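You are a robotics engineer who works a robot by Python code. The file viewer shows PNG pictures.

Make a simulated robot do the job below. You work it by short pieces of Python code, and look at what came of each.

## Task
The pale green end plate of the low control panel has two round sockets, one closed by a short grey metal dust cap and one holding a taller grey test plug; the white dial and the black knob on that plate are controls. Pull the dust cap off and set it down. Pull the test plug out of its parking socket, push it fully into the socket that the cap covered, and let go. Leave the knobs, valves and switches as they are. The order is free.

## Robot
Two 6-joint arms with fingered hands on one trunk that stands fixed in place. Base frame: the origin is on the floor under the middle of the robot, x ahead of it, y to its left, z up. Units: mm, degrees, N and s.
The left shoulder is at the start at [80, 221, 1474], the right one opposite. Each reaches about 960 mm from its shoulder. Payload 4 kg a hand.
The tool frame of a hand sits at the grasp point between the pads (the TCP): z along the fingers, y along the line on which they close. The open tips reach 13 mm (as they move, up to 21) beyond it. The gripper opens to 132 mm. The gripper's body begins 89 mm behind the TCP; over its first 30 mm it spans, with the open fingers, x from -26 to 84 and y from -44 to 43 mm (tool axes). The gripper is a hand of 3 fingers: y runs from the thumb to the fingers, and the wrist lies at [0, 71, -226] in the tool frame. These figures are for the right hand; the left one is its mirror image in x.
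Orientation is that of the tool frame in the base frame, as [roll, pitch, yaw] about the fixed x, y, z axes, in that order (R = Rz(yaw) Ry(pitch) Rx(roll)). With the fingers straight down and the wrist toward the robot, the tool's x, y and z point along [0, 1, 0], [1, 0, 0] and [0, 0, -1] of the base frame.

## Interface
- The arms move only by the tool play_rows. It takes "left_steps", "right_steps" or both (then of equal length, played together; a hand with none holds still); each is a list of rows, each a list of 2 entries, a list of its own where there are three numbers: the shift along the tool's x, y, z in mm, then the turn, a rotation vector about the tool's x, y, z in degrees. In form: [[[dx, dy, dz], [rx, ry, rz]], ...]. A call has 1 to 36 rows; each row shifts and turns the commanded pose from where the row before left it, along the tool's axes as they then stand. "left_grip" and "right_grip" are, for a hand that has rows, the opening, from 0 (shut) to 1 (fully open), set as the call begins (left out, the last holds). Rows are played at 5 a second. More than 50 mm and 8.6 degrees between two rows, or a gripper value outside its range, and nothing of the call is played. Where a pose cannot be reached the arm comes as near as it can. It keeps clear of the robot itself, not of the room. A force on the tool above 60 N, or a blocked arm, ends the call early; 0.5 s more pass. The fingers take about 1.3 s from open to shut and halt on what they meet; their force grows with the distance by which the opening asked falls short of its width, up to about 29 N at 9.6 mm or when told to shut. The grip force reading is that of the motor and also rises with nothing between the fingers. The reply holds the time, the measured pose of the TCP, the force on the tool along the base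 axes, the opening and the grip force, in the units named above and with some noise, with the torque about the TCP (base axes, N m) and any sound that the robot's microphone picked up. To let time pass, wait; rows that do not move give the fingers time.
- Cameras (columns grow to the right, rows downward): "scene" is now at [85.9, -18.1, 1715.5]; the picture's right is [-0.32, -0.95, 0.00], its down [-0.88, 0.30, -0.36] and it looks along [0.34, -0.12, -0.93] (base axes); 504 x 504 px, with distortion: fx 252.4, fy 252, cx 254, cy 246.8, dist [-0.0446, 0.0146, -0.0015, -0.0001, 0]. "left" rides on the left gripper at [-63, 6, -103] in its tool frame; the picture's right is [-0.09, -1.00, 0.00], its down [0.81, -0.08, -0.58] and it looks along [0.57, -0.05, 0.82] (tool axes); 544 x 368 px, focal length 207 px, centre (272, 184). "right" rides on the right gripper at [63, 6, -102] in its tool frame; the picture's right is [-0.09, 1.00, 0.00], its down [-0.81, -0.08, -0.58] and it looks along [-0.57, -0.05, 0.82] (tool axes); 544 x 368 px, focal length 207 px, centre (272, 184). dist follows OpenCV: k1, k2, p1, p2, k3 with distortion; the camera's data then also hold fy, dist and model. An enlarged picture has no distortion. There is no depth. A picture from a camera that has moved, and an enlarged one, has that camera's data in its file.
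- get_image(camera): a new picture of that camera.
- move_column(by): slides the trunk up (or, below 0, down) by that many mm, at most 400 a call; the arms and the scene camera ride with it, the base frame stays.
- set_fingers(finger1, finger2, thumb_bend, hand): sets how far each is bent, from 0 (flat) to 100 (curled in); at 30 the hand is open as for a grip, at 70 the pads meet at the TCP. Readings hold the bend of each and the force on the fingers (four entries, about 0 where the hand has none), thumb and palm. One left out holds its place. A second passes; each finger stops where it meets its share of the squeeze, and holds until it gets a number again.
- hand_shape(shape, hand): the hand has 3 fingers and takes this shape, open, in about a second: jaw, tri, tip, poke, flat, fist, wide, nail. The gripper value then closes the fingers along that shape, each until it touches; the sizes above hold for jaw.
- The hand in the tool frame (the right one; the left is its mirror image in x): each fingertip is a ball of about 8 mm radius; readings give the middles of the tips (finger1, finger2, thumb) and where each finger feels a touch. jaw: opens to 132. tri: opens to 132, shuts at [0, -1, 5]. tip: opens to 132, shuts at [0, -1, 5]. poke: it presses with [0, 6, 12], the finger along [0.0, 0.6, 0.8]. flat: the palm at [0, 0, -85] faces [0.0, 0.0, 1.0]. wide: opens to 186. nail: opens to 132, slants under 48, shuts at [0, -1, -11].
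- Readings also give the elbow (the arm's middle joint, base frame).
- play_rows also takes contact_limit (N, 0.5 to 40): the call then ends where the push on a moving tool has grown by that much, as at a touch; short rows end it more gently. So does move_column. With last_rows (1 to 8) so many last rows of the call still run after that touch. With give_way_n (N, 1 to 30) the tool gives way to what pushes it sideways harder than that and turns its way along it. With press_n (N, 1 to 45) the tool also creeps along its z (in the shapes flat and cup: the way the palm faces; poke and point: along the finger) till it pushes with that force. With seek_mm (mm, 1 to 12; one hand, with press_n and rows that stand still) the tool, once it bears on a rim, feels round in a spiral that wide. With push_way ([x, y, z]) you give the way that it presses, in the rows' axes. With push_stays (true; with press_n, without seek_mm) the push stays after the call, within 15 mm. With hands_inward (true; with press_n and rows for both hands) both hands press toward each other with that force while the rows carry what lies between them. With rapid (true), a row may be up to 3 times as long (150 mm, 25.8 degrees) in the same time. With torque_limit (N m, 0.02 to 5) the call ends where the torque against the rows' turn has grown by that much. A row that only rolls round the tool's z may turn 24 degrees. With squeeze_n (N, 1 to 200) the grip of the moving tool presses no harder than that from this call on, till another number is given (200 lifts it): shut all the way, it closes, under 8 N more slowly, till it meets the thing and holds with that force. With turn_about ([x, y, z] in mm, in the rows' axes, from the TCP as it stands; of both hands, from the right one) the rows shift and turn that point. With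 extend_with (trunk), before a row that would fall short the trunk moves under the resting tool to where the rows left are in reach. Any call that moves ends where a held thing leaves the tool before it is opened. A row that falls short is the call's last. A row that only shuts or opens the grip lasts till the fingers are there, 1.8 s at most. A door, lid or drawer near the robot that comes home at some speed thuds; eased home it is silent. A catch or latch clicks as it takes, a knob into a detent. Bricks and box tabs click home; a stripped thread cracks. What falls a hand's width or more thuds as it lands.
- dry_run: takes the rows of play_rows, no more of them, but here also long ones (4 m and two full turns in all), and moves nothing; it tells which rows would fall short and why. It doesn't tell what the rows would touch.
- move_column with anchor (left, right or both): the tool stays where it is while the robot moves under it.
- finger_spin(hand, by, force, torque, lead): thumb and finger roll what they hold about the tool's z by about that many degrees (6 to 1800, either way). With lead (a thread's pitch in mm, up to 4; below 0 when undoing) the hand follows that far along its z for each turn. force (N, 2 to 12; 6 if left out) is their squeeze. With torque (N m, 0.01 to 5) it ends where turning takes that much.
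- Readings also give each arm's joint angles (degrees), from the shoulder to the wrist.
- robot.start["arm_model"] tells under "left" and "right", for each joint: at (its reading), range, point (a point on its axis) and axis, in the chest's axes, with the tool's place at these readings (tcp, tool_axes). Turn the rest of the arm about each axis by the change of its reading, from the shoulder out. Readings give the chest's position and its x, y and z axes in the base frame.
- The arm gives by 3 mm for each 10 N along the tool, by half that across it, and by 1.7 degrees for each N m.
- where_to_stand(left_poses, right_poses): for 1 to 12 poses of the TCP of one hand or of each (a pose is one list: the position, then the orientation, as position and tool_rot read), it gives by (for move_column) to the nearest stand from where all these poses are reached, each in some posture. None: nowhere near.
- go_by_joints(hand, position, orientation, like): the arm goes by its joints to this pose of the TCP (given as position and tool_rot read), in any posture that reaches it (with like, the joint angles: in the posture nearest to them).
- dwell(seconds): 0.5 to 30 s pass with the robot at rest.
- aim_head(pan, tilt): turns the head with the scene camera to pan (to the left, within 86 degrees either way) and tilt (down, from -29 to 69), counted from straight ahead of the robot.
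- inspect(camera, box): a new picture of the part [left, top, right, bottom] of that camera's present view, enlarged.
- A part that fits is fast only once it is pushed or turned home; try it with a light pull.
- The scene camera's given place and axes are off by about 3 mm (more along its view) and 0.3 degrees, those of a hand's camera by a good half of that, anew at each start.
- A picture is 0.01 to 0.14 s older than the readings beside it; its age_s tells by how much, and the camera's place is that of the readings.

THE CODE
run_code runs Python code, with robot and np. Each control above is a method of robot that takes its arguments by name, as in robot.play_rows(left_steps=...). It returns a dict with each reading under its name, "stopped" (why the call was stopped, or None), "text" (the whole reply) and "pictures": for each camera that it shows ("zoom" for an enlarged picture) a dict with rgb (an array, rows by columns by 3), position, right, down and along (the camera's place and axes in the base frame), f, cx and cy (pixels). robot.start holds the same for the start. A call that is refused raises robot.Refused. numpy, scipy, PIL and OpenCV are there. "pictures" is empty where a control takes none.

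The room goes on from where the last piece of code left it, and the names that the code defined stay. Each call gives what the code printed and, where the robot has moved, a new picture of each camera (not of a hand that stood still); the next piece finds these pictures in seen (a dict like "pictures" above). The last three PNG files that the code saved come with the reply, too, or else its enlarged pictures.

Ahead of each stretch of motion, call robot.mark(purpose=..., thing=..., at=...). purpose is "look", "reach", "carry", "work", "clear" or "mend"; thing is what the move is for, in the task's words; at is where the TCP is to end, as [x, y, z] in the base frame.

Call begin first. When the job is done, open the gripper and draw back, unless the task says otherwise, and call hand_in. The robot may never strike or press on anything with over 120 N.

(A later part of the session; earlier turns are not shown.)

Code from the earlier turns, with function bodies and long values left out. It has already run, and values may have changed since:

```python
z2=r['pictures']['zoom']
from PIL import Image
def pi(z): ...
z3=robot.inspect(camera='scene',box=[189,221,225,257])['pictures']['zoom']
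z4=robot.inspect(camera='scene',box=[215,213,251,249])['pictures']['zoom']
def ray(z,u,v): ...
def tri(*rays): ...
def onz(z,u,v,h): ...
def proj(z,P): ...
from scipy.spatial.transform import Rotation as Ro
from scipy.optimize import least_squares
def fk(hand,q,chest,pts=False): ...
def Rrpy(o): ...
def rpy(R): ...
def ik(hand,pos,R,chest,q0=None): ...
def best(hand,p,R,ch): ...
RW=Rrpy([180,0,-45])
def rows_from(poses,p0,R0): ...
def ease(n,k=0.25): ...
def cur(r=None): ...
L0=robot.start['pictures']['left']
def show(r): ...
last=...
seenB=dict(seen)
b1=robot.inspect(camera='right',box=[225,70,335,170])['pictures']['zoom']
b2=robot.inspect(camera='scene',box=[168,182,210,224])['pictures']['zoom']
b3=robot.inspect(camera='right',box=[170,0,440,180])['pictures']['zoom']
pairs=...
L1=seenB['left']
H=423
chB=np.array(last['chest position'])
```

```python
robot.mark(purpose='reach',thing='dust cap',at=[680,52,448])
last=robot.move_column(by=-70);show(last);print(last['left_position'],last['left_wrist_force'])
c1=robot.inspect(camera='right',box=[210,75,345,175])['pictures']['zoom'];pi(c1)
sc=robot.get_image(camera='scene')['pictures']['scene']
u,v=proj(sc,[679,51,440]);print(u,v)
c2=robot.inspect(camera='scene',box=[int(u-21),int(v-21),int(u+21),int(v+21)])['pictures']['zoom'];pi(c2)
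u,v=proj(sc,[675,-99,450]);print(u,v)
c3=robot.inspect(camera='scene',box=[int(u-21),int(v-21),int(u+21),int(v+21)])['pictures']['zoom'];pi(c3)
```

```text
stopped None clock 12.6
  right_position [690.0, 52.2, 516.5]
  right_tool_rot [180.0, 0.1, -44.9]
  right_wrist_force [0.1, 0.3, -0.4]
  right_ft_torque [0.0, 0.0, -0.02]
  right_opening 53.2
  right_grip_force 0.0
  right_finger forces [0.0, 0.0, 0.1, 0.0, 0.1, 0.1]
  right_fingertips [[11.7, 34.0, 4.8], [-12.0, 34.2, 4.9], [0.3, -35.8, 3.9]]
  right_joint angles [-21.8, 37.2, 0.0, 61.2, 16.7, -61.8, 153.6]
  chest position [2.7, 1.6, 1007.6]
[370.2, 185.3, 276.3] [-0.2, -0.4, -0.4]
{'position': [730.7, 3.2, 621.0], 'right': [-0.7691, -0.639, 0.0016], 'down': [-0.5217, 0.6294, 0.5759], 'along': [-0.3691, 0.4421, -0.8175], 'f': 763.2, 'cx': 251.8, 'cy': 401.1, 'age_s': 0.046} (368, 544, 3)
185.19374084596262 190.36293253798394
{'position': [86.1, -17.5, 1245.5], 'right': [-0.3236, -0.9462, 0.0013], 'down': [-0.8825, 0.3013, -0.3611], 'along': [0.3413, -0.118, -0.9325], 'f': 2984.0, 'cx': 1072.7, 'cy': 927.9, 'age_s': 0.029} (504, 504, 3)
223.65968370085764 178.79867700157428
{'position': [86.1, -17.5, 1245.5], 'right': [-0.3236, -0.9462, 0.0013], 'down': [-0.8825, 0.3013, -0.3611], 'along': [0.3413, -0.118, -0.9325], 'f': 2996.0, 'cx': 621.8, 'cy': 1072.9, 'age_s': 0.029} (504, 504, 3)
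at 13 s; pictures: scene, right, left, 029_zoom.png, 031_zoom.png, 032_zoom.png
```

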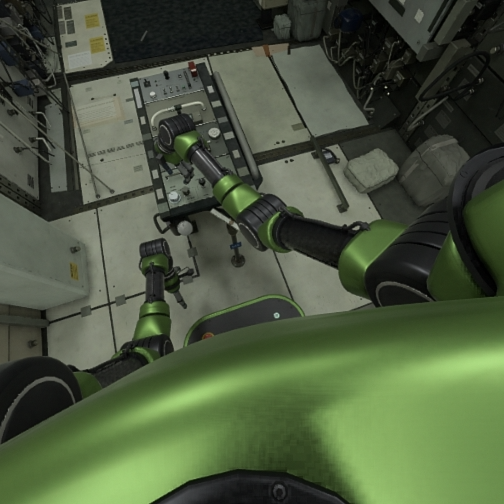

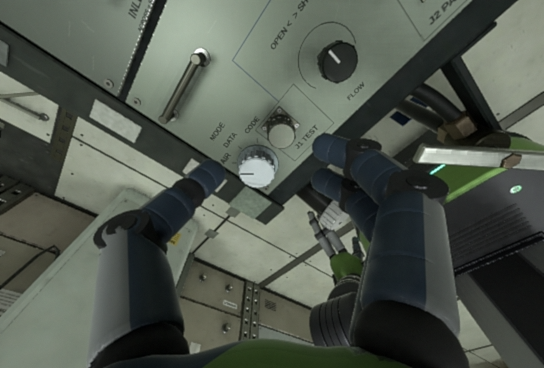

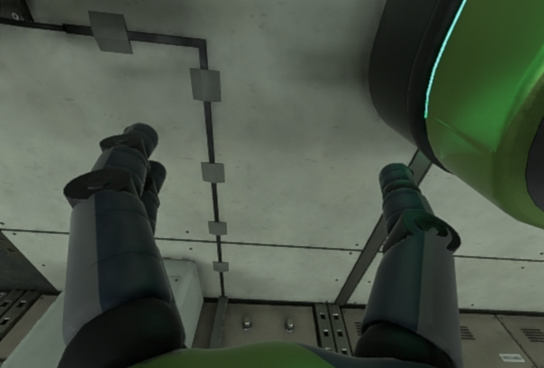

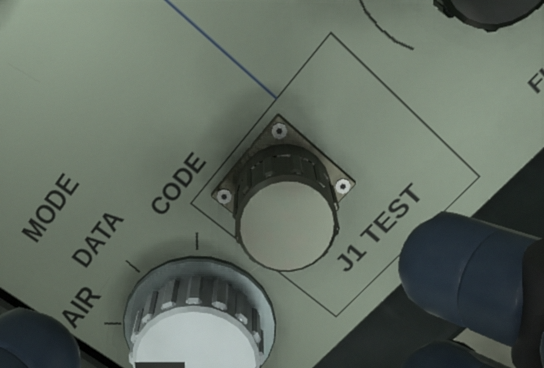

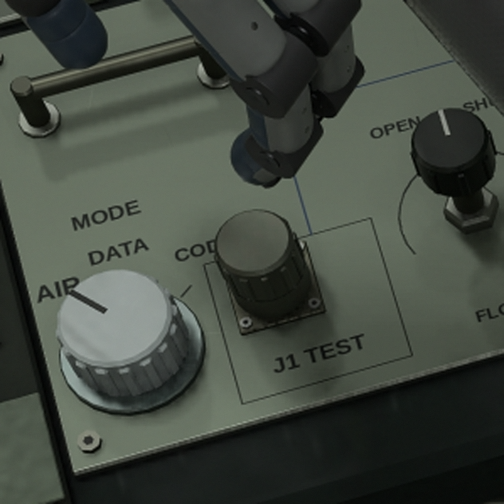

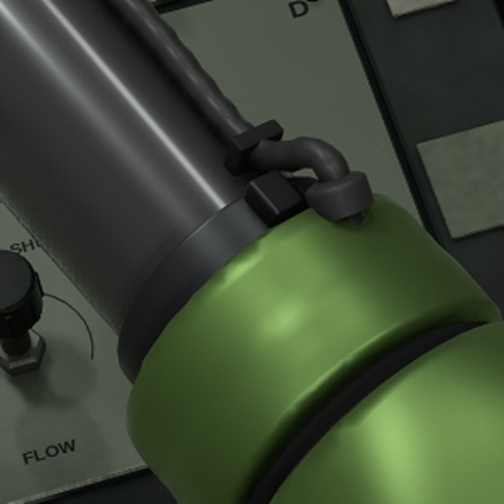

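```python
pairs2={'capTop':((287,225),(254,243)),
'frame near-left':((336,316),(242,404)),
'frame near-right':((479,176),(412,355)),
'frame far-right':((331,33),(371,218)),
'frame far-left':((191,203),(205,264)),
'screw nr':((343,186),(314,302))}
for k,(a,b) in pairs2.items():
    print(k,tri(ray(c1,*a),ray(c2,*b)),'hand-hand',tri(ray(c1,*a),ray(b1,*pairs[k][0])))
print([onz(c1,u,v,426.5) for u,v in [(343,186),(279,131),(225,197)]])
for i in range(4):
    r=robot.get_image(camera='right');z=r['pictures']['right'];print(r.get('right_position'),r.get('right_tool_rot'),z['position'],z['along'])
p,R=cur()
for t in last['right_fingertips']:
    P=p+R@np.array(t);print(P,proj(c1,P),proj(c2,P))
```

```text
capTop (array([679.18,  50.99, 448.96]), [0.61, 0.61]) hand-hand (array([679.35,  50.75, 450.61]), [0.56, 0.56])
frame near-left (array([641.43,  70.6 , 422.28]), [0.53, 0.53]) hand-hand (array([642.84,  69.19, 426.34]), [0.73, 0.73])
frame near-right (array([641.32,  15.55, 422.41]), [0.97, 0.97]) hand-hand (array([640.77,  15.87, 421.51]), [0.74, 0.74])
frame far-right (array([695.1 ,  15.29, 423.47]), [0.93, 0.93]) hand-hand (array([694.95,  15.37, 424.65]), [0.87, 0.87])
frame far-left (array([695.4 ,  69.91, 423.59]), [0.56, 0.56]) hand-hand (array([696.86,  66.71, 433.96]), [0.56, 0.56])
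screw nr (array([668.18,  39.97, 426.09]), [0.7, 0.7]) hand-hand (array([669.25,  39.16, 430.6 ]), [0.78, 0.78])
[array([668.36,  40.6 , 426.5 ]), array([690.35,  40.64, 426.5 ]), array([690.15,  62.5 , 426.5 ])]
None None [730.7   3.2 621. ] [-0.37  0.44 -0.82]
None None [730.7   3.2 621. ] [-0.37  0.44 -0.82]
None None [730.7   3.2 621. ] [-0.37  0.44 -0.82]
None None [730.7   3.2 621. ] [-0.37  0.44 -0.82]
[674.28  19.86 511.68] [463.23 251.55] [304.72 105.07]
[657.35  36.45 511.62] [455.35 379.01] [263.04 166.05]
[715.48  77.35 512.6 ] [ 36.4  354.14] [82.45 45.87]
at 13 s; pictures: none, as the robot has not moved
```

```python
def line(pT,n,RT=None,lead=1.0):
    p0,Rc=cur();RT=RW if RT is None else RT
    rv=Ro.from_matrix(Rc.T@RT).as_rotvec();pT=np.array(pT,float)
    poses=[]
    for s in ease(n,.3):
        sl=1-(1-s)**lead
        poses.append((p0+(pT-p0)*np.array([sl,sl,s]),Rc@Ro.from_rotvec(rv*sl).as_matrix()))
    return rows_from(poses,p0,Rc)
last['right_position']=[690.0,52.0,517.3]
last=robot.play_rows(right_steps=line([680.4,52.1,447.5],8,lead=2));show(last)
d1=robot.inspect(camera='right',box=[195,110,365,230])['pictures']['zoom'];pi(d1)
u,v=proj(last['pictures']['scene'],[679,51,440])
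d2=robot.inspect(camera='scene',box=[int(u-21),int(v-21),int(u+21),int(v+21)])['pictures']['zoom'];pi(d2)
```

```text
stopped None clock 14.5
  right_position [679.6, 52.5, 447.8]
  right_tool_rot [180.0, 0.2, -44.9]
  right_wrist_force [-0.7, -0.6, -0.1]
  right_ft_torque [-0.04, -0.02, -0.03]
  right_opening 53.2
  right_grip_force 0.1
  right_finger forces [0.0, 0.1, 0.0, 0.0, 0.0, 0.1]
  right_fingertips [[11.7, 34.0, 4.8], [-12.0, 34.2, 4.9], [0.3, -35.8, 3.9]]
  right_joint angles [-22.1, 36.3, 0.0, 51.3, 18.7, -51.4, 150.0]
  chest position [2.8, 1.7, 1007.6]
{'position': [721.9, 2.4, 549.7], 'right': [-0.7686, -0.6396, 0.0028], 'down': [-0.5218, 0.6295, 0.5757], 'along': [-0.37, 0.441, -0.8177], 'f': 636.0, 'cx': 247.5, 'cy': 226.9, 'age_s': 0.02} (368, 544, 3)
Traceback (most recent call last):
  File "code16", line 12, in <module>
    u,v=proj(last['pictures']['scene'],[679,51,440])
             ~~~~~~~~~~~~~~~~^^^^^^^^^
KeyError: 'scene'
at 15 s; pictures: scene, right, 039_zoom.png
```

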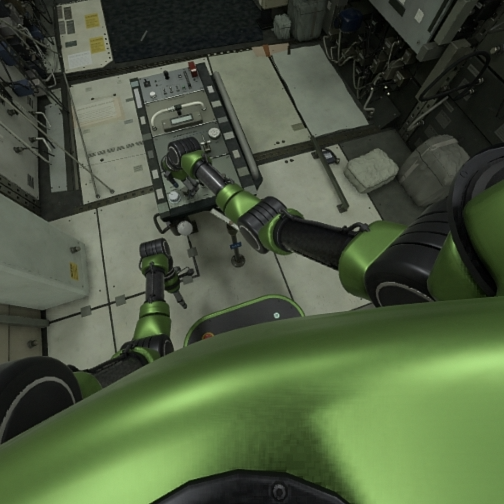

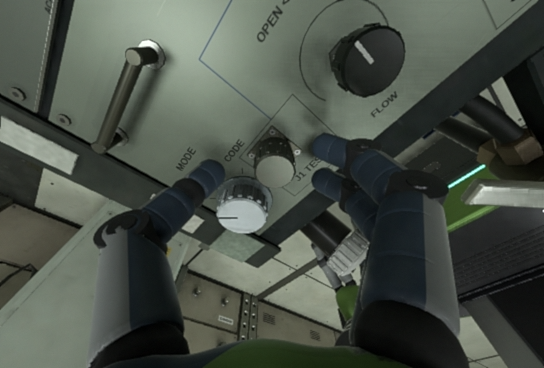

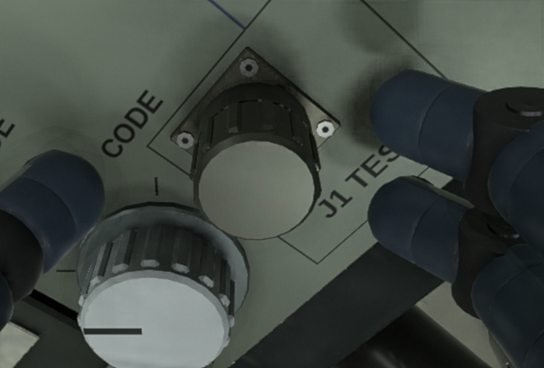

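```python
def szoom(P,w=21):
    sc=robot.get_image(camera='scene')['pictures']['scene'];u,v=proj(sc,P)
    return robot.inspect(camera='scene',box=[int(u-w),int(v-w),int(u+w),int(v+w)])['pictures']['zoom']
d2=szoom([679,51,440])
p,R=cur()
X,e=tri(ray(d1,257,190),ray(c2,254,243));print(X,e,R.T@(X-p))
print(tri(ray(d1,257,190),ray(c1,287,225),ray(b1,269,159)))
print([onz(d1,u,v,426) for u,v in [(324,129),(249,68),(185,140)]])
for t in last['right_fingertips']:
    P=p+R@np.array(t);print(P,proj(d1,P),proj(d2,P))
```

```text
[679.82  50.17 447.57] [0.36, 0.36] [1.8  1.5  0.23]
(array([677.11,  52.81, 441.57]), [0.24, 0.85, 0.67])
[array([669.73,  38.88, 426.  ]), array([690.84,  38.71, 426.  ]), array([691.11,  60.05, 426.  ])]
[663.88  20.17 442.96] [427.15 117.86] [363.58 266.  ]
[646.95  36.76 442.94] [420.13 223.37] [325.04 324.29]
[705.07  77.66 443.9 ] [ 68.22 202.88] [155.04 209.44]
at 15 s; pictures: 042_zoom.png
```

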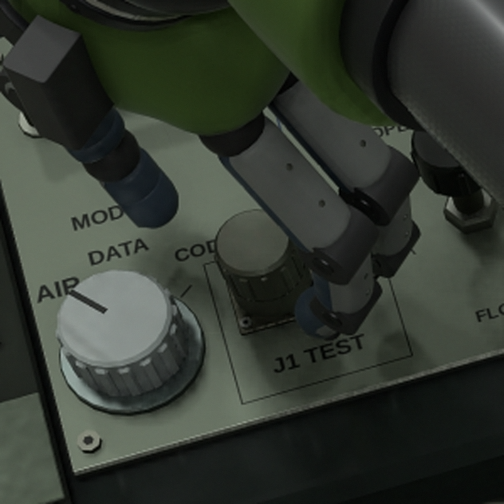

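```python
camT=np.array([63,6,-102.])
def toolcam(z,p,R):
    return R.T@(np.array(z['position'])-p)
print(toolcam(d1,*cur()))
# joint fit: hand cam offset, scene cam offset, per-frame noise
pD,RD=cur()
frames={'b1':(b1,np.array([689.0,51.2,587.1]),'h'),'c1':(c1,np.array([690.0,52.2,516.5]),'h'),'d1':(d1,pD,'h'),'b2':(b2,None,'s'),'c2':(c2,None,'s')}
obs=[]
for k in pairs2:
    obs+= [('b1',k,pairs[k][0]),('b2',k,pairs[k][1]),('c1',k,pairs2[k][0]),('c2',k,pairs2[k][1])]
obs+=[('d1','capTop',(257,190)),('d1','screw nr',(324,129)),('d1','frame near-left',(317,263)),('d1','frame far-left',(147,146)),
      ('d1','s2',(249,68)),('d1','s3',(185,140)),('c1','s2',(279,131)),('c1','s3',(225,197)),('b1','s2',(264,89)),('b1','s3',(221,142))]
names=sorted({o[1] for o in obs})
tips=np.array(last['right_fingertips'])
tipobs=[('d1',0,(416,115)),('d1',1,(409,216)),('d1',2,(61.5,192)),('c2',2,(152,202)),('c2',1,(319,312))]
def cam(fr,x):
    z,p,t=frames[fr];i=list(frames).index(fr);z=dict(z)
    if t=='h':
        pm=(p+np.array(z['position'])-RD@camT)/2
        z['position']=pm+RD@(camT+x[0:3])+x[12+3*i:15+3*i];Q=Ro.from_rotvec(np.radians(x[3:6])).as_matrix()
    else:
        z['position']=np.array(z['position'])+x[6:9]+x[12+3*i:15+3*i];Q=Ro.from_rotvec(np.radians(x[9:12])).as_matrix()
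    for k in ['right','down','along']: z[k]=Q@np.array(z[k])
    return z
def tcpD(x): return (pD+np.array(d1['position'])-RD@camT)/2+x[18:21]
def res(x):
    r=[x[0:3]/1.7,x[3:6]/.17,x[6:9]/3.5,x[9:12]/.3,x[12:27]/.7]
    for fr,k,uv in obs: r.append((proj(cam(fr,x),x[27+3*names.index(k):30+3*names.index(k)])-uv)/1.2)
    for fr,i,uv in tipobs: r.append((proj(cam(fr,x),tcpD(x)+RD@tips[i])-uv)/3)
    return np.concatenate(r)
x0=np.r_[np.zeros(27),np.tile([679,51,425],len(names))]
sol=least_squares(res,x0);x=sol.x;print(sol.cost,x[:12],x[12:27])
for i,k in enumerate(names): print(k,x[27+3*i:30+3*i],RD.T@(x[27+3*i:30+3*i]-tcpD(x)))
print(tcpD(x))
```

```text
[  64.97    5.63 -102.13]
9.157849163162473 [ 1.41  1.41 -1.87  0.06 -0.01  0.04 -1.18 -0.65 -0.54 -0.03  0.06  0.03] [ 0.34  0.85  0.01 -0.4  -0.81 -0.08  0.1  -0.01  0.1  -0.03 -0.06 -0.04 -0.01  0.03  0.02]
capTop [677.87  49.88 446.57] [-0.44  3.33  1.4 ]
frame far-left [694.36  69.06 420.39] [ -2.21 -21.9   27.58]
frame far-right [694.04  13.76 420.49] [36.6  17.49 27.34]
frame near-left [639.9   69.47 419.98] [-41.07  16.25  28.13]
frame near-right [639.79  13.99 420.24] [-1.99 55.63 27.73]
s2 [689.1   38.68 423.59] [15.5   3.33 24.32]
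s3 [689.04  61.11 422.9 ] [ -0.37 -12.52  25.06]
screw nr [666.88  38.76 423.21] [-0.29 18.97 24.75]
[680.53  51.92 447.96]
at 15 s; pictures: none, as the robot has not moved
```

```python
calib=x.copy()
last=robot.play_rows(right_steps=[[[-0.3,1.8,3.5],[0,0,0]]]);show(last)
Z=[[0,0,0],[0,0,0]]
last=robot.play_rows(right_steps=[Z,Z,Z],right_grip=0);show(last);print(last['text'][last['text'].find('right_position'):])
e1=robot.inspect(camera='right',box=[195,110,365,230])['pictures']['zoom']
e2=szoom([679,51,440])
```

```text
stopped None clock 15.8
  right_position [678.1, 51.4, 443.9]
  right_tool_rot [180.0, 0.1, -44.9]
  right_wrist_force [0.4, 0.2, 0.8]
  right_ft_torque [0.0, 0.02, -0.01]
  right_opening 53.2
  right_grip_force 0.1
  right_finger forces [0.0, 0.1, 0.0, 0.0, 0.0, 0.0]
  right_fingertips [[11.7, 34.0, 4.8], [-12.0, 34.2, 4.9], [0.3, -35.8, 3.9]]
  right_joint angles [-22.1, 36.0, 0.0, 50.9, 18.9, -50.8, 149.7]
  chest position [2.7, 1.7, 1007.6]
stopped None clock 18.2
  right_position [678.4, 53.1, 443.0]
  right_tool_rot [179.9, 0.1, -44.9]
  right_wrist_force [1.6, 2.1, -0.1]
  right_ft_torque [-0.03, -0.01, -0.01]
  right_opening 18.0
  right_grip_force 29.6
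  right_finger forces [13.9, 12.8, 0.0, 0.1, 28.5, 0.1]
  right_fingertips [[11.5, 15.6, 4.3], [-12.1, 16.5, 4.3], [0.7, -15.1, 3.0]]
  right_joint angles [-22.1, 36.2, 0.0, 50.5, 18.9, -50.6, 149.7]
  chest position [3.2, 1.8, 1007.5]
right_position: [678.4, 53.1, 443.0]
right_tool_rot: [179.9, 0.1, -44.9]
right_wrist_force: [1.6, 2.1, -0.1]
right_mean force: [0.72, 0.36, 0.08]
right_ft_torque: [-0.03, -0.01, -0.01]
right_opening: 18.0
right_grip_force: 29.6
right_shape: jaw
right_bend: [65.0, 65.0, 65.0]
right_finger forces: [13.9, 12.8, 0.0, 0.1, 28.5, 0.1]
right_fingertips: [[11.5, 15.6, 4.3], [-12.1, 16.5, 4.3], [0.7, -15.1, 3.0]]
right_touch: [[7.4, 12.3, 3.2], [-7.2, 11.2, 3.7], [0.6, -9.1, 2.7]]
right_joint angles: [-22.1, 36.2, 0.0, 50.5, 18.9, -50.6, 149.7]
right_elbow: [312.8, -127.9, 722.4]
right joints allow a turn about the tool's z of: [10.0, -50.0]
trunk travel left (down, up): [-257.0, 583.0]
chest position: [3.2, 1.8, 1007.5]
chest axes: [[1.0, 0.0001, -0.003], [-0.0001, 1.0, -0.0007], [0.003, 0.0007, 1.0]]
head pan, tilt: [-18.9, 68.7]
at 18 s; pictures: scene, right, 045_zoom.png, 047_zoom.png
```

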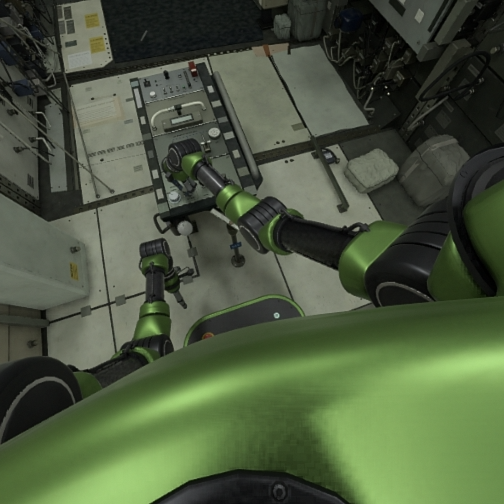

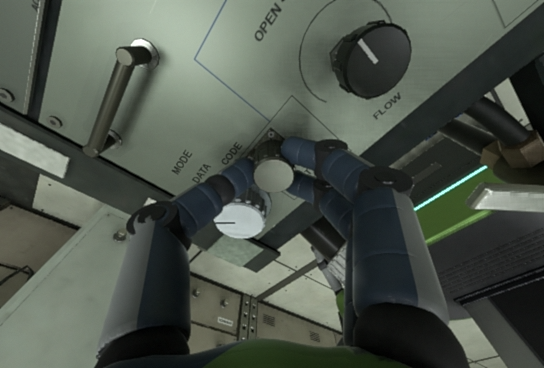

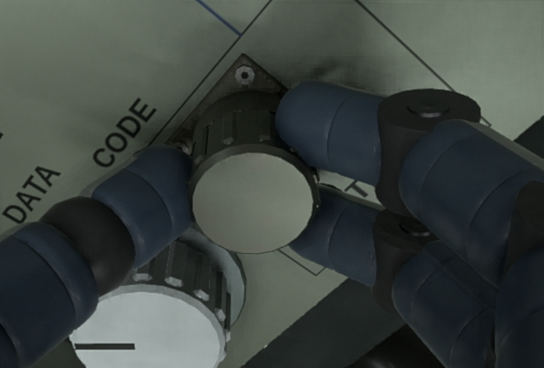

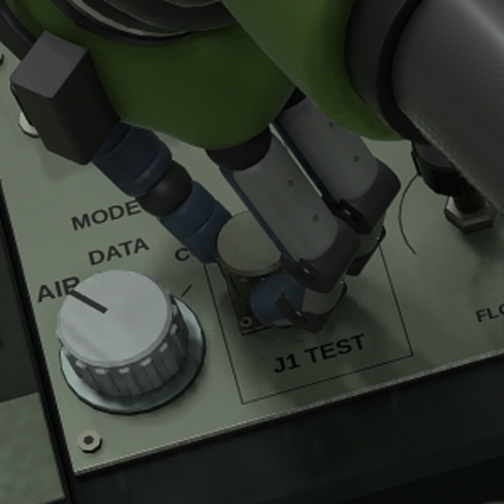

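```python
capGrip=cur()[0]
robot.mark(purpose='work',thing='dust cap',at=[678.5,52,478])
rows=[[[0,0,-d],[0,0,0]] for d in [2,3,4,5,5,5,5,5]]
last=robot.play_rows(right_steps=rows,contact_limit=35);show(last);print(last.get('right_touch'),[l for l in last['text'].split('\n') if 'sound' in l or 'heard' in l])
f1=robot.inspect(camera='right',box=[195,90,365,210])['pictures']['zoom']
f2=szoom([679,51,445])
```

```text
stopped None clock 20.4
  right_position [680.1, 51.8, 476.4]
  right_tool_rot [180.0, 0.1, -44.9]
  right_wrist_force [-0.2, 0.2, -0.7]
  right_ft_torque [-0.03, 0.0, 0.01]
  right_opening 18.5
  right_grip_force 29.5
  right_finger forces [15.7, 15.5, 0.0, 0.1, 29.1, 0.1]
  right_fingertips [[11.2, 17.7, 4.9], [-12.4, 15.8, 4.6], [-0.5, -14.4, 3.2]]
  right_joint angles [-22.1, 35.2, 0.0, 58.0, 17.4, -56.7, 152.2]
  chest position [2.7, 1.7, 1007.6]
[[8.3, 12.5, 3.5], [-8.2, 13.3, 3.1], [-0.4, -8.5, 3.0]] ['heard: pop']
at 20 s; pictures: scene, right, 050_zoom.png, 052_zoom.png
```

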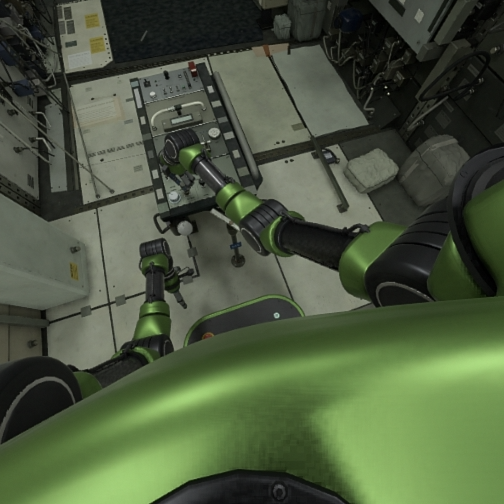

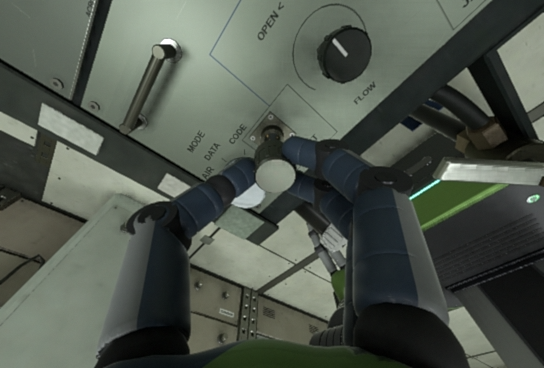

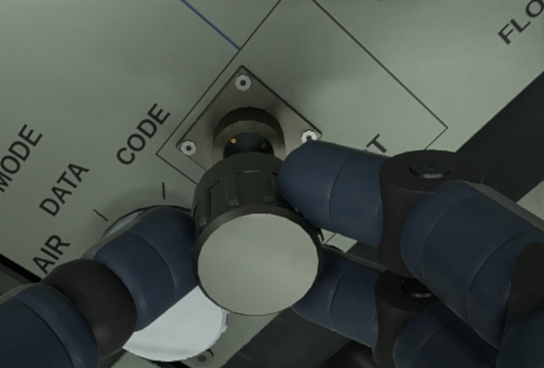

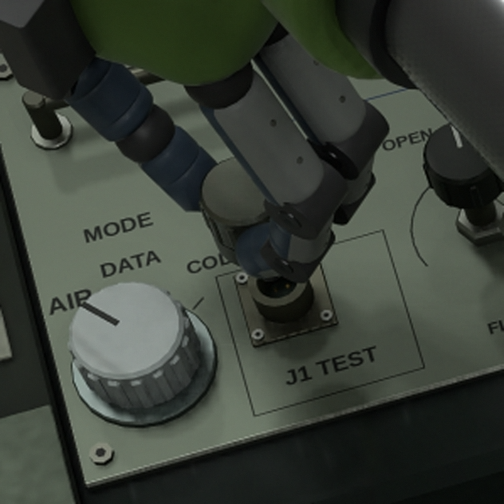

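```python
def arc(pT,ztop,n,RT=None,a=0.12,b=0.85,p0=None):
    # rise, travel and sink in one smooth path (cubic Bezier with vertical ends)
    pc,Rc=cur();p0=pc if p0 is None else np.array(p0,float);RT=RW if RT is None else RT
    pT=np.array(pT,float)
    t=np.linspace(0,1,400)[:,None]
    P1=np.r_[p0[:2],ztop];P2=np.r_[pT[:2],ztop]
    B=(1-t)**3*p0+3*(1-t)**2*t*P1+3*(1-t)*t**2*P2+t**3*pT
    L=np.r_[0,np.cumsum(np.linalg.norm(np.diff(B,axis=0),axis=1))];L/=L[-1]
    rv=Ro.from_matrix(Rc.T@RT).as_rotvec()
    poses=[(np.array([np.interp(s,L,B[:,i]) for i in range(3)]),Rc@Ro.from_rotvec(rv*s).as_matrix()) for s in ease(n,.3)]
    return rows_from(poses,p0,Rc),poses
rows,poses=arc([738,-118,455],525,13,p0=[679.3,52,477])
for p,_ in poses: print(p)
d=robot.dry_run(right_steps=rows+[[[0,0,20],[0,0,0]]])['text'];print(d)
if d.startswith('every row'):
    robot.mark(purpose='carry',thing='dust cap',at=[738,-118,441])
    last=robot.play_rows(right_steps=rows);show(last)
    g1=robot.inspect(camera='right',box=[170,100,380,260])['pictures']['zoom']
    g2=szoom([678,50,428],w=12)
```

```text
[679.38  51.76 480.08]
[680.57  48.31 488.5 ]
[684.42  37.17 498.3 ]
[691.01  18.1  505.93]
[698.76  -4.35 509.86]
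[706.62 -27.11 510.54]
[714.44 -49.78 508.38]
[722.11 -71.99 503.12]
[729.35 -92.96 493.83]
[ 734.85 -108.87  480.43]
[ 737.36 -116.14  467.14]
[ 737.96 -117.89  458.09]
[ 738. -118.  455.]
every row is in reach
right fingertips at the last pose, as now bent (base frame): [[733.0, -139.0, 431.0], [717.0, -121.0, 431.0], [747.0, -109.0, 433.0]]
stopped None clock 23.5
  right_position [737.4, -119.6, 456.4]
  right_tool_rot [-179.9, -0.3, -45.4]
  right_wrist_force [0.2, 0.3, 0.0]
  right_ft_torque [-0.01, -0.01, 0.01]
  right_opening 18.5
  right_grip_force 29.3
  right_finger forces [16.0, 15.3, 0.0, 0.0, 28.3, 0.0]
  right_fingertips [[11.2, 17.7, 4.9], [-12.4, 15.8, 4.6], [-0.5, -14.4, 3.2]]
  right_joint angles [-5.0, 39.3, 0.0, 47.2, 29.1, -56.9, 130.5]
  chest position [2.9, 1.2, 1007.6]
at 24 s; pictures: scene, right, 056_zoom.png, 058_zoom.png
```

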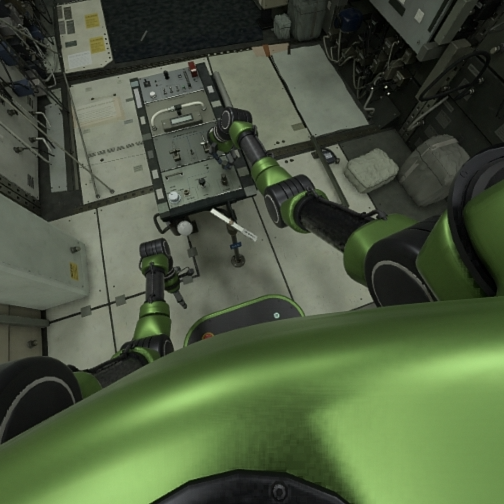

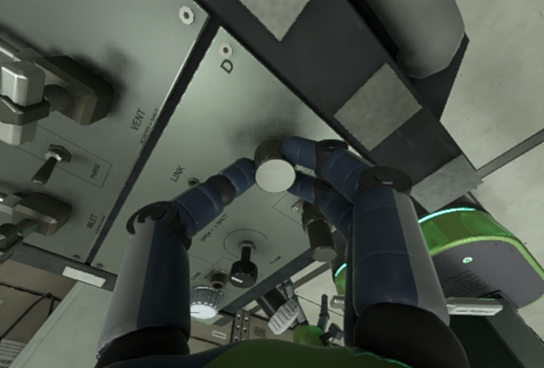

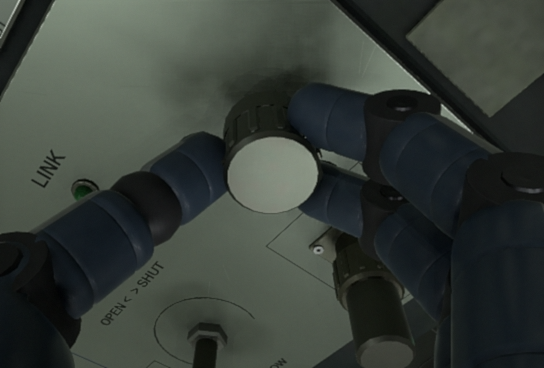

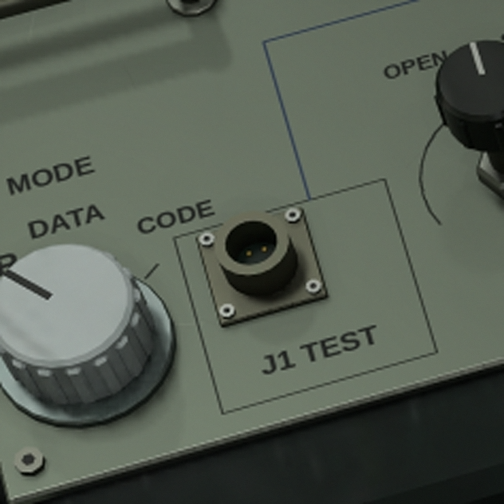

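```python
rows=[[[0,0,d],[0,0,0]] for d in [4,4,3,2,2,1.5,1.5,1.5,1.5,1.5,1.5]]
last=robot.play_rows(right_steps=rows,contact_limit=3);show(last);print([l for l in last['text'].split('\n') if 'heard' in l or 'mean' in l])
h1=robot.inspect(camera='right',box=[200,120,380,280])['pictures']['zoom']
h2=szoom([705,-108,445],w=24)
```

```text
stopped stopped in row 10 (right hand): the force on the tool changed by as much as was asked; the commanded pose now lies on the row's line, as far along as the tool got clock 25.9
  right_position [738.4, -118.9, 440.2]
  right_tool_rot [-179.9, -0.3, -45.4]
  right_wrist_force [-0.2, 0.7, 1.1]
  right_ft_torque [0.0, -0.01, -0.02]
  right_opening 18.5
  right_grip_force 29.3
  right_finger forces [16.6, 15.5, 0.0, 0.0, 28.6, 0.0]
  right_fingertips [[11.7, 16.0, 4.4], [-11.9, 15.5, 4.1], [-0.4, -15.3, 3.0]]
  right_joint angles [-5.0, 40.4, 0.0, 42.4, 30.3, -53.7, 128.4]
  chest position [2.9, 1.2, 1007.5]
[]
at 26 s; pictures: scene, right, 061_zoom.png, 063_zoom.png
```

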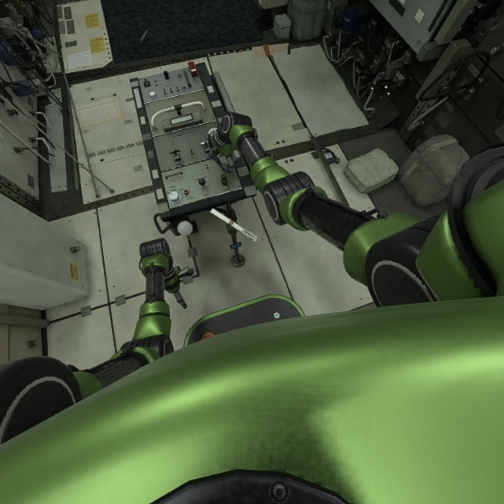

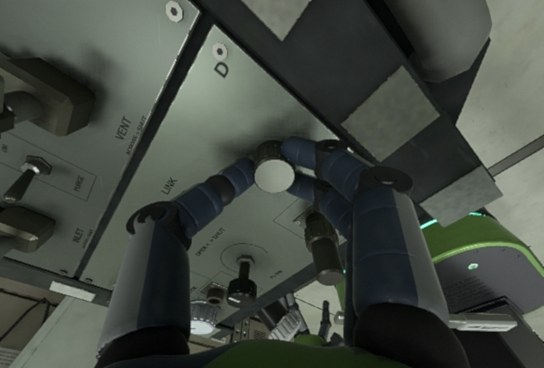

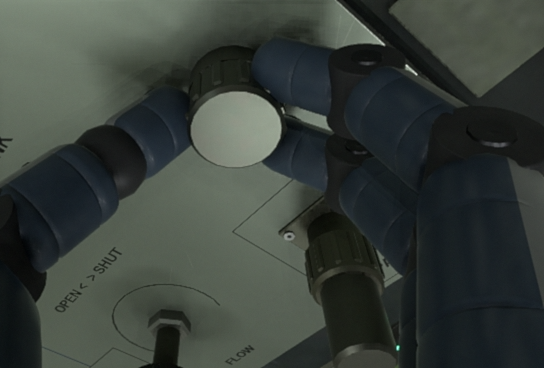

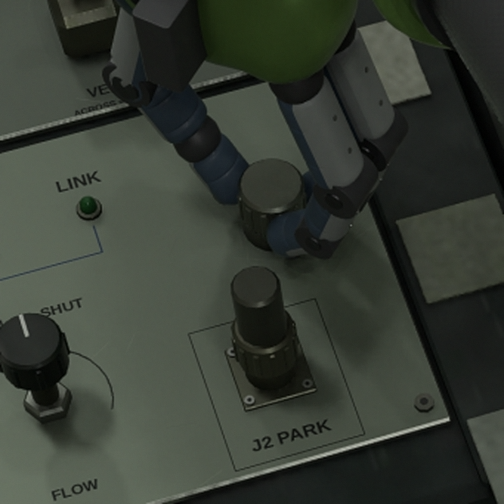

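```python
pH,RH=cur()
h3=robot.inspect(camera='right',box=[265,200,385,295])['pictures']['zoom'];pi(h3)
h4=szoom([674,-99,445],w=12);pi(h4)
h5=szoom([678,50,428],w=12);pi(h5)
def big(z,box,name,k=4,gain=1.8):
    im=Image.fromarray(np.clip(z['rgb'].astype(float)*gain,0,255).astype(np.uint8)).crop(box)
    im.resize((im.width*k,im.height*k),Image.LANCZOS).save(name)
big(h3,(190,20,400,368),'a.png',3,2.2);big(h4,(160,150,350,370),'b.png',4,2.0);big(h5,(180,180,350,345),'c.png',5,2.0)
```

```text
{'position': [777.3, -168.3, 543.2], 'right': [-0.7736, -0.6337, -0.0009], 'down': [-0.5211, 0.6354, 0.5699], 'along': [-0.3606, 0.4414, -0.8216], 'f': 803.3, 'cx': 66.7, 'cy': -62.0, 'age_s': 0.034} (368, 544, 3)
{'position': [86.3, -18.0, 1245.3], 'right': [-0.3236, -0.9462, 0.001], 'down': [-0.8826, 0.3014, -0.3608], 'along': [0.3411, -0.1176, -0.9326], 'f': 3762.1, 'cx': 715.7, 'cy': 1266.9, 'age_s': 0.017} (504, 504, 3)
{'position': [86.3, -18.0, 1245.3], 'right': [-0.3236, -0.9462, 0.001], 'down': [-0.8826, 0.3014, -0.3608], 'along': [0.3411, -0.1176, -0.9326], 'f': 3762.1, 'cx': 1270.1, 'cy': 1073.6, 'age_s': 0.017} (504, 504, 3)
at 26 s; pictures: a.png, b.png, c.png
```

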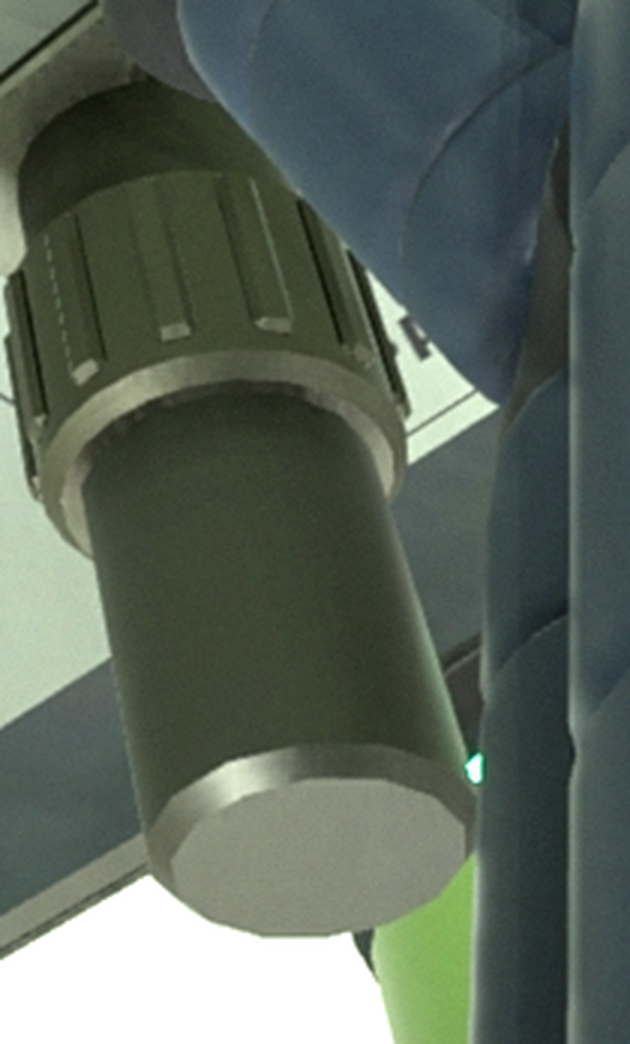

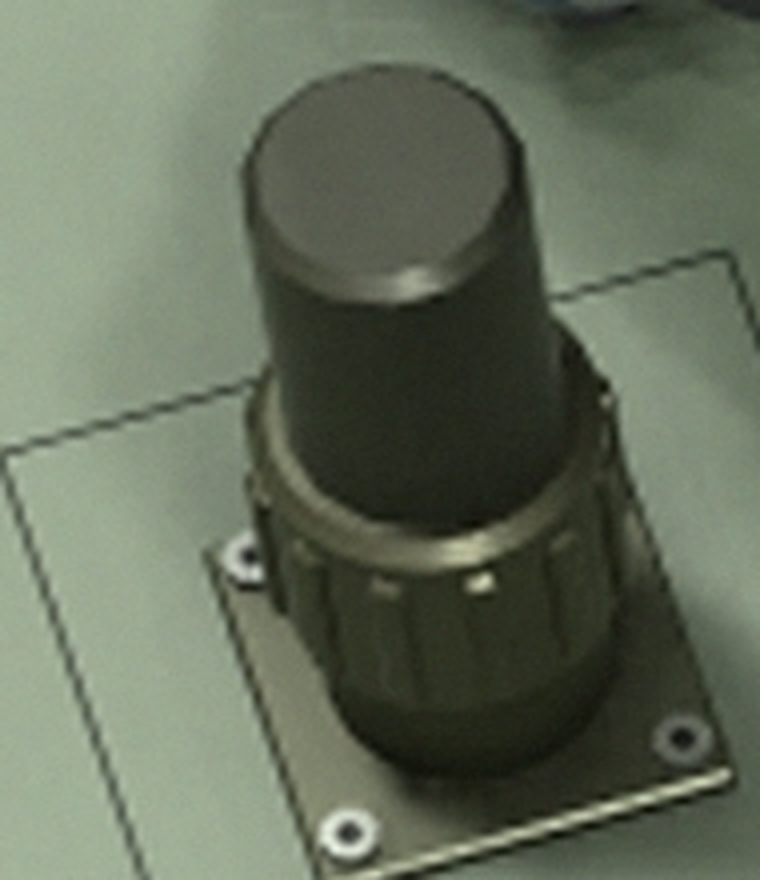

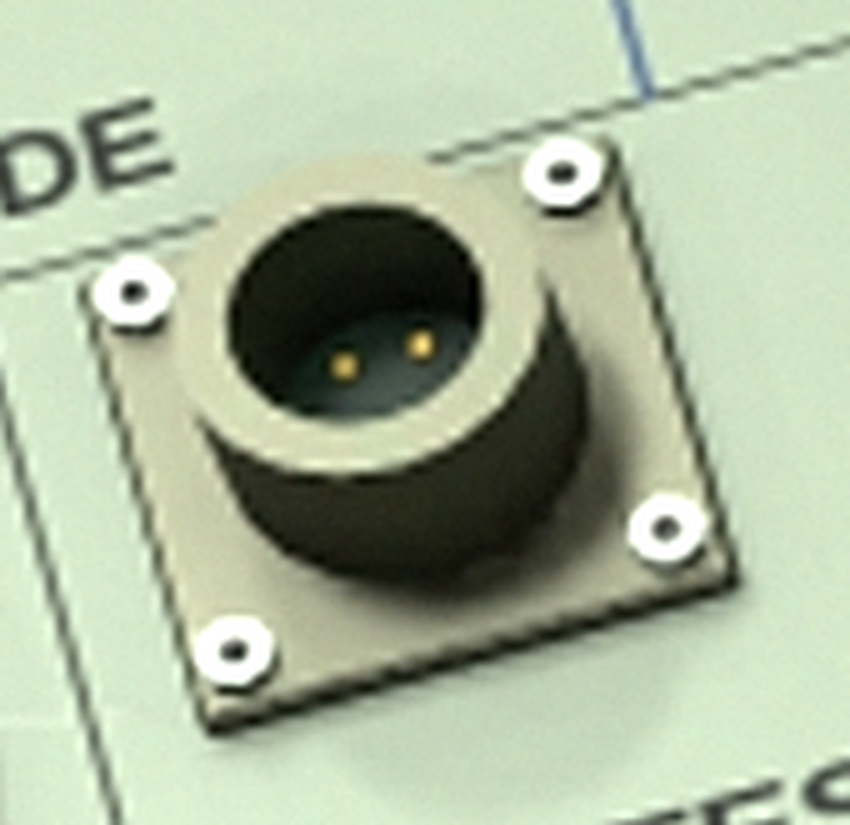

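```python
def cs(z):
    z=dict(z);z['position']=np.array(z['position'])+calib[6:9];Q=Ro.from_rotvec(np.radians(calib[9:12])).as_matrix()
    for k in ['right','down','along']: z[k]=Q@np.array(z[k])
    return z
def chd(z,R):
    z=dict(z);z['position']=np.array(z['position'])+R@calib[0:3];Q=Ro.from_rotvec(np.radians(calib[3:6])).as_matrix()
    for k in ['right','down','along']: z[k]=Q@np.array(z[k])
    return z
J2s=np.array([onz(cs(h4),u-.4,v-.4,423.2) for u,v in [(247.3,358.3),(330.8,334.5),(222.3,289.3)]])
J1s=np.array([onz(cs(h5),u-.4,v-.4,423.2) for u,v in [(226.6,310.2),(313.2,285.4),(206.6,238.2),(292.4,214.6)]])
J2=(J2s[1]+J2s[2])/2;J1=J1s.mean(0);print(J2s,J1s,J2,J1,J1-J2,sep='\n')
def height(z,u,v,xy):
    p,d=ray(z,u,v);t=((np.array(xy[:2])-p[:2])@d[:2])/(d[:2]@d[:2]);return p+t*d
print('rim',height(cs(h5),251,242.2,J1))
print('plug top',height(cs(h4),254.9,191.6,J2),tri(ray(cs(h4),254.9,191.6),ray(chd(h3,RH),296,305.4)))
print('ring top',height(cs(h4),160+432/4,150+432/4,J2))
print('ring bottom front edge',height(cs(h4),160+490/4,150+700/4,J2+[-11,1.5,0]))
print('screw',tri(ray(cs(h4),221.9,288.9),ray(chd(h1,RH),289,236)))
print('plug dia',(527-241)/4*((np.array([674,-99,470])-h4['position'])@h4['along'])/h4['f'],'ring',(615-250)/4*((np.array([674,-99,445])-h4['position'])@h4['along'])/h4['f'],
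 'bore',(484-228)/5*((np.array([678,50,433])-h4['position'])@h4['along'])/h4['f'],'shell',(548-175)/5*((np.array([678,50,433])-h4['position'])@h4['along'])/h4['f'])
```

```text
[[ 661.63  -89.09  423.2 ]
 [ 661.67 -111.59  423.2 ]
 [ 684.1   -88.89  423.2 ]]
[[666.74  61.3  423.2 ]
 [666.83  38.77 423.2 ]
 [689.35  61.25 423.2 ]
 [689.22  38.81 423.2 ]]
[ 672.88 -100.24  423.2 ]
[678.04  50.03 423.2 ]
[  5.15 150.27   0.  ]
rim [678.04  49.98 431.88]
plug top [ 672.87 -100.34  472.79] (array([ 672.49, -100.1 ,  473.44]), [0.2, 0.2])
ring top [ 672.83 -100.63  445.82]
ring bottom front edge [661.75 -99.72 432.48]
screw (array([683.65, -88.71, 423.94]), [0.14, 0.14])
plug dia 17.732647131921002 ring 23.196332849339466 bore 12.947771765769119 shell 18.865308080593284
at 26 s; pictures: none, as the robot has not moved
```

```python
pG=np.array([674.7,-98.3,460.5])
rows,poses=arc(pG,530,13,p0=[738,-119,440.3])
# clearance of the open finger links against plug and cap
links=[((12,29,5),(12,50,-20)),((-12,29,5),(-12,50,-20)),((0,-30,4),(0,-52,-20)),((12,50,-20),(12,60,-70)),((-12,50,-20),(-12,60,-70))]
def clear(p,R,c,r,top):
    m=1e9
    for a,b in links:
        for t in np.linspace(0,1,8):
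            P=p+R@(np.array(a)*(1-t)+np.array(b)*t)
            m=min(m,np.hypot(max(0,np.linalg.norm(P[:2]-c[:2])-r),max(0,P[2]-top))-9)
    return m
for p,R in poses: print(p,round(clear(p,R,J2,9,473),1),round(clear(p,R,np.array([736,-121]),12,444),1))
d=robot.dry_run(right_steps=rows)['text'];print(d)
ok=min(clear(p,R,J2,9,473) for p,R in poses)>7 and d.startswith('every row')
print(ok)
if ok:
    robot.mark(purpose='clear',thing='dust cap',at=[738,-119,470])
    last=robot.play_rows(right_steps=[Z],right_grip=0.33);show(last)
    robot.mark(purpose='reach',thing='test plug',at=pG.tolist())
    last=robot.play_rows(right_steps=rows);show(last)
    i1=robot.inspect(camera='right',box=[195,110,365,230])['pictures']['zoom'];pi(i1)
    i2=szoom([700,-108,445],w=24)
```

```text
[ 737.99 -119.    442.42] 29.1 7.8
[ 737.8  -118.94  448.78] 28.9 7.8
[ 736.94 -118.65  459.35] 28.1 10.8
[ 734.34 -117.8   473.94] 25.7 21.3
[ 728.92 -116.03  489.44] 22.8 35.6
[ 719.76 -113.03  502.79] 23.8 48.6
[ 705.95 -108.52  510.16] 25.1 57.2
[ 691.1  -103.66  506.07] 20.7 57.9
[ 681.16 -100.41  493.45] 12.5 52.6
[676.52 -98.89 479.46] 9.6 46.5
[675.03 -98.41 468.98] 10.7 42.6
[674.72 -98.31 462.62] 10.9 40.6
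[674.7 -98.3 460.5] 10.9 40.1
every row is in reach
right fingertips at the last pose, as now bent (base frame): [[671.0, -118.0, 455.0], [654.0, -101.0, 455.0], [684.0, -88.0, 456.0]]
True
stopped None clock 27.2
  right_position [737.1, -119.6, 439.0]
  right_tool_rot [-179.9, -0.3, -45.4]
  right_wrist_force [0.4, -1.1, 0.1]
  right_ft_torque [0.03, -0.01, 0.0]
  right_opening 43.7
  right_grip_force 0.1
  right_finger forces [0.0, 0.1, 0.1, 0.1, 0.0, 0.0]
  right_fingertips [[11.7, 30.1, 5.0], [-12.1, 28.8, 5.2], [0.5, -31.3, 4.2]]
  right_joint angles [-5.0, 40.3, 0.0, 42.4, 30.4, -53.6, 128.3]
  chest position [2.9, 1.2, 1007.6]
stopped None clock 30.1
  right_position [673.0, -98.8, 461.2]
  right_tool_rot [-180.0, 0.1, -44.8]
  right_wrist_force [0.2, -0.6, -0.1]
  right_ft_torque [-0.01, 0.01, 0.03]
  right_opening 44.0
  right_grip_force 0.1
  right_finger forces [0.1, 0.0, 0.0, 0.0, 0.0, 0.0]
  right_fingertips [[11.7, 30.1, 5.0], [-12.1, 28.8, 5.2], [0.5, -31.3, 4.2]]
  right_joint angles [-7.6, 26.8, 0.0, 69.0, 25.8, -64.6, 137.8]
  chest position [2.7, 1.2, 1007.6]
{'position': [714.0, -146.5, 563.4], 'right': [-0.7685, -0.6399, 0.0026], 'down': [-0.5217, 0.6289, 0.5765], 'along': [-0.3705, 0.4417, -0.817], 'f': 636.0, 'cx': 247.5, 'cy': 226.9, 'age_s': 0.026} (368, 544, 3)
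at 30 s; pictures: scene, right, 073_zoom.png, 075_zoom.png
```

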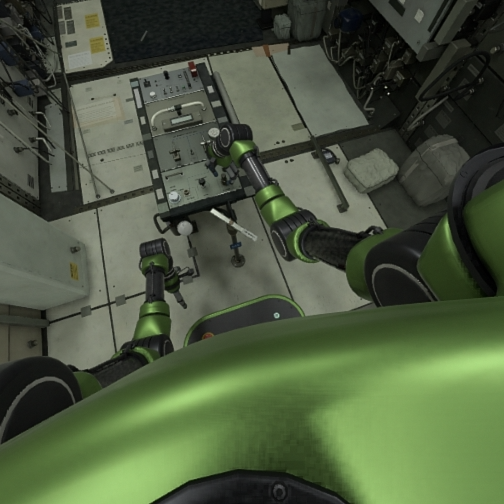

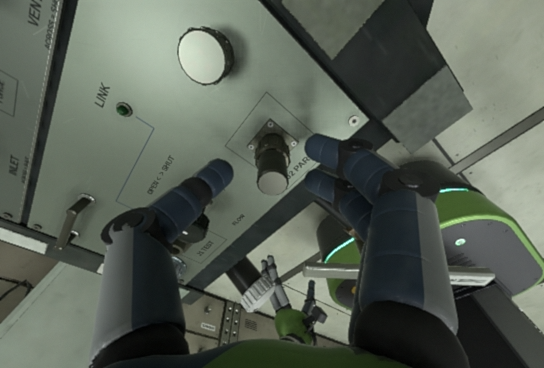

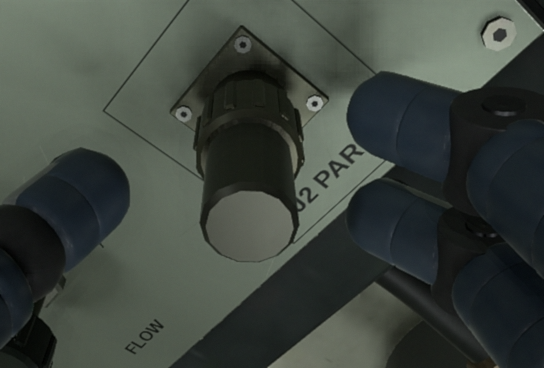

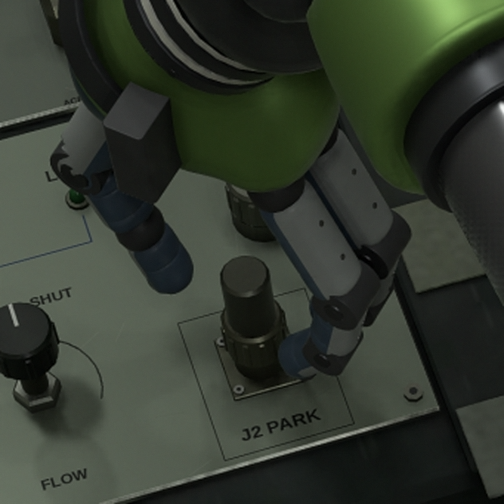

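```python
def toolz(z,R):
    z=chd(z,R);zz=dict(z)
    zz['position']=camT+calib[0:3]
    for k in ['right','down','along']: zz[k]=R.T@z[k]
    return zz
p,R=cur();T=toolz(i1,R)
print('plug top',[onz(T,250,226,h) for h in (-11,-12.5,-14)])
for h in (36,37.5,39):
    s=np.array([onz(T,u,v,h) for u,v in [(314,103),(242,45),(183,114)]]);print(h,(s[0]+s[2])/2,np.linalg.norm(s[0]-s[2])/2**.5)
print('cap when held',onz(toolz(e1,RD),253,203,-3))
```

```text
plug top [array([ -0.56,   1.89, -11.  ]), array([  0.49,   1.98, -12.5 ]), array([  1.54,   2.07, -14.  ])]
36 [ 0.59  1.78 36.  ] 22.118865219683077
37.5 [-0.09  1.72 37.5 ] 22.35606708504941
39 [-0.78  1.66 39.  ] 22.593268950415744
cap when held [-0.54  2.91 -3.  ]
at 30 s; pictures: none, as the robot has not moved
```

```python
last=robot.play_rows(right_steps=[Z,Z,Z],right_grip=0);show(last);print(last.get('right_touch'),last.get('right_mean force'))
j1=robot.inspect(camera='right',box=[195,110,365,230])['pictures']['zoom'];pi(j1)
pJ,RJ=cur()
j2=szoom([674,-99,445],w=14)
```

```text
stopped None clock 32.7
  right_position [674.5, -97.6, 460.1]
  right_tool_rot [179.9, 0.0, -44.8]
  right_wrist_force [2.7, 1.0, 0.9]
  right_ft_torque [-0.04, 0.0, 0.02]
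  right_opening 10.6
  right_grip_force 28.8
  right_finger forces [13.2, 12.3, 0.0, 0.0, 26.6, 0.0]
  right_fingertips [[11.8, 12.0, 4.2], [-12.2, 11.8, 4.9], [0.2, -11.3, 3.2]]
  right_joint angles [-7.6, 26.9, 0.0, 68.8, 25.7, -64.4, 137.8]
  chest position [3.1, 1.4, 1007.6]
[[7.7, 9.6, 5.2], [-6.8, 9.4, 3.7], [-0.6, -6.1, 3.4]] [0.83, 0.38, -0.07]
{'position': [714.5, -146.7, 562.8], 'right': [-0.7683, -0.6401, 0.0007], 'down': [-0.5231, 0.6285, 0.5755], 'along': [-0.3689, 0.4418, -0.8177], 'f': 636.0, 'cx': 247.5, 'cy': 226.9, 'age_s': 0.027} (368, 544, 3)
at 33 s; pictures: scene, right, 078_zoom.png, 080_zoom.png
```

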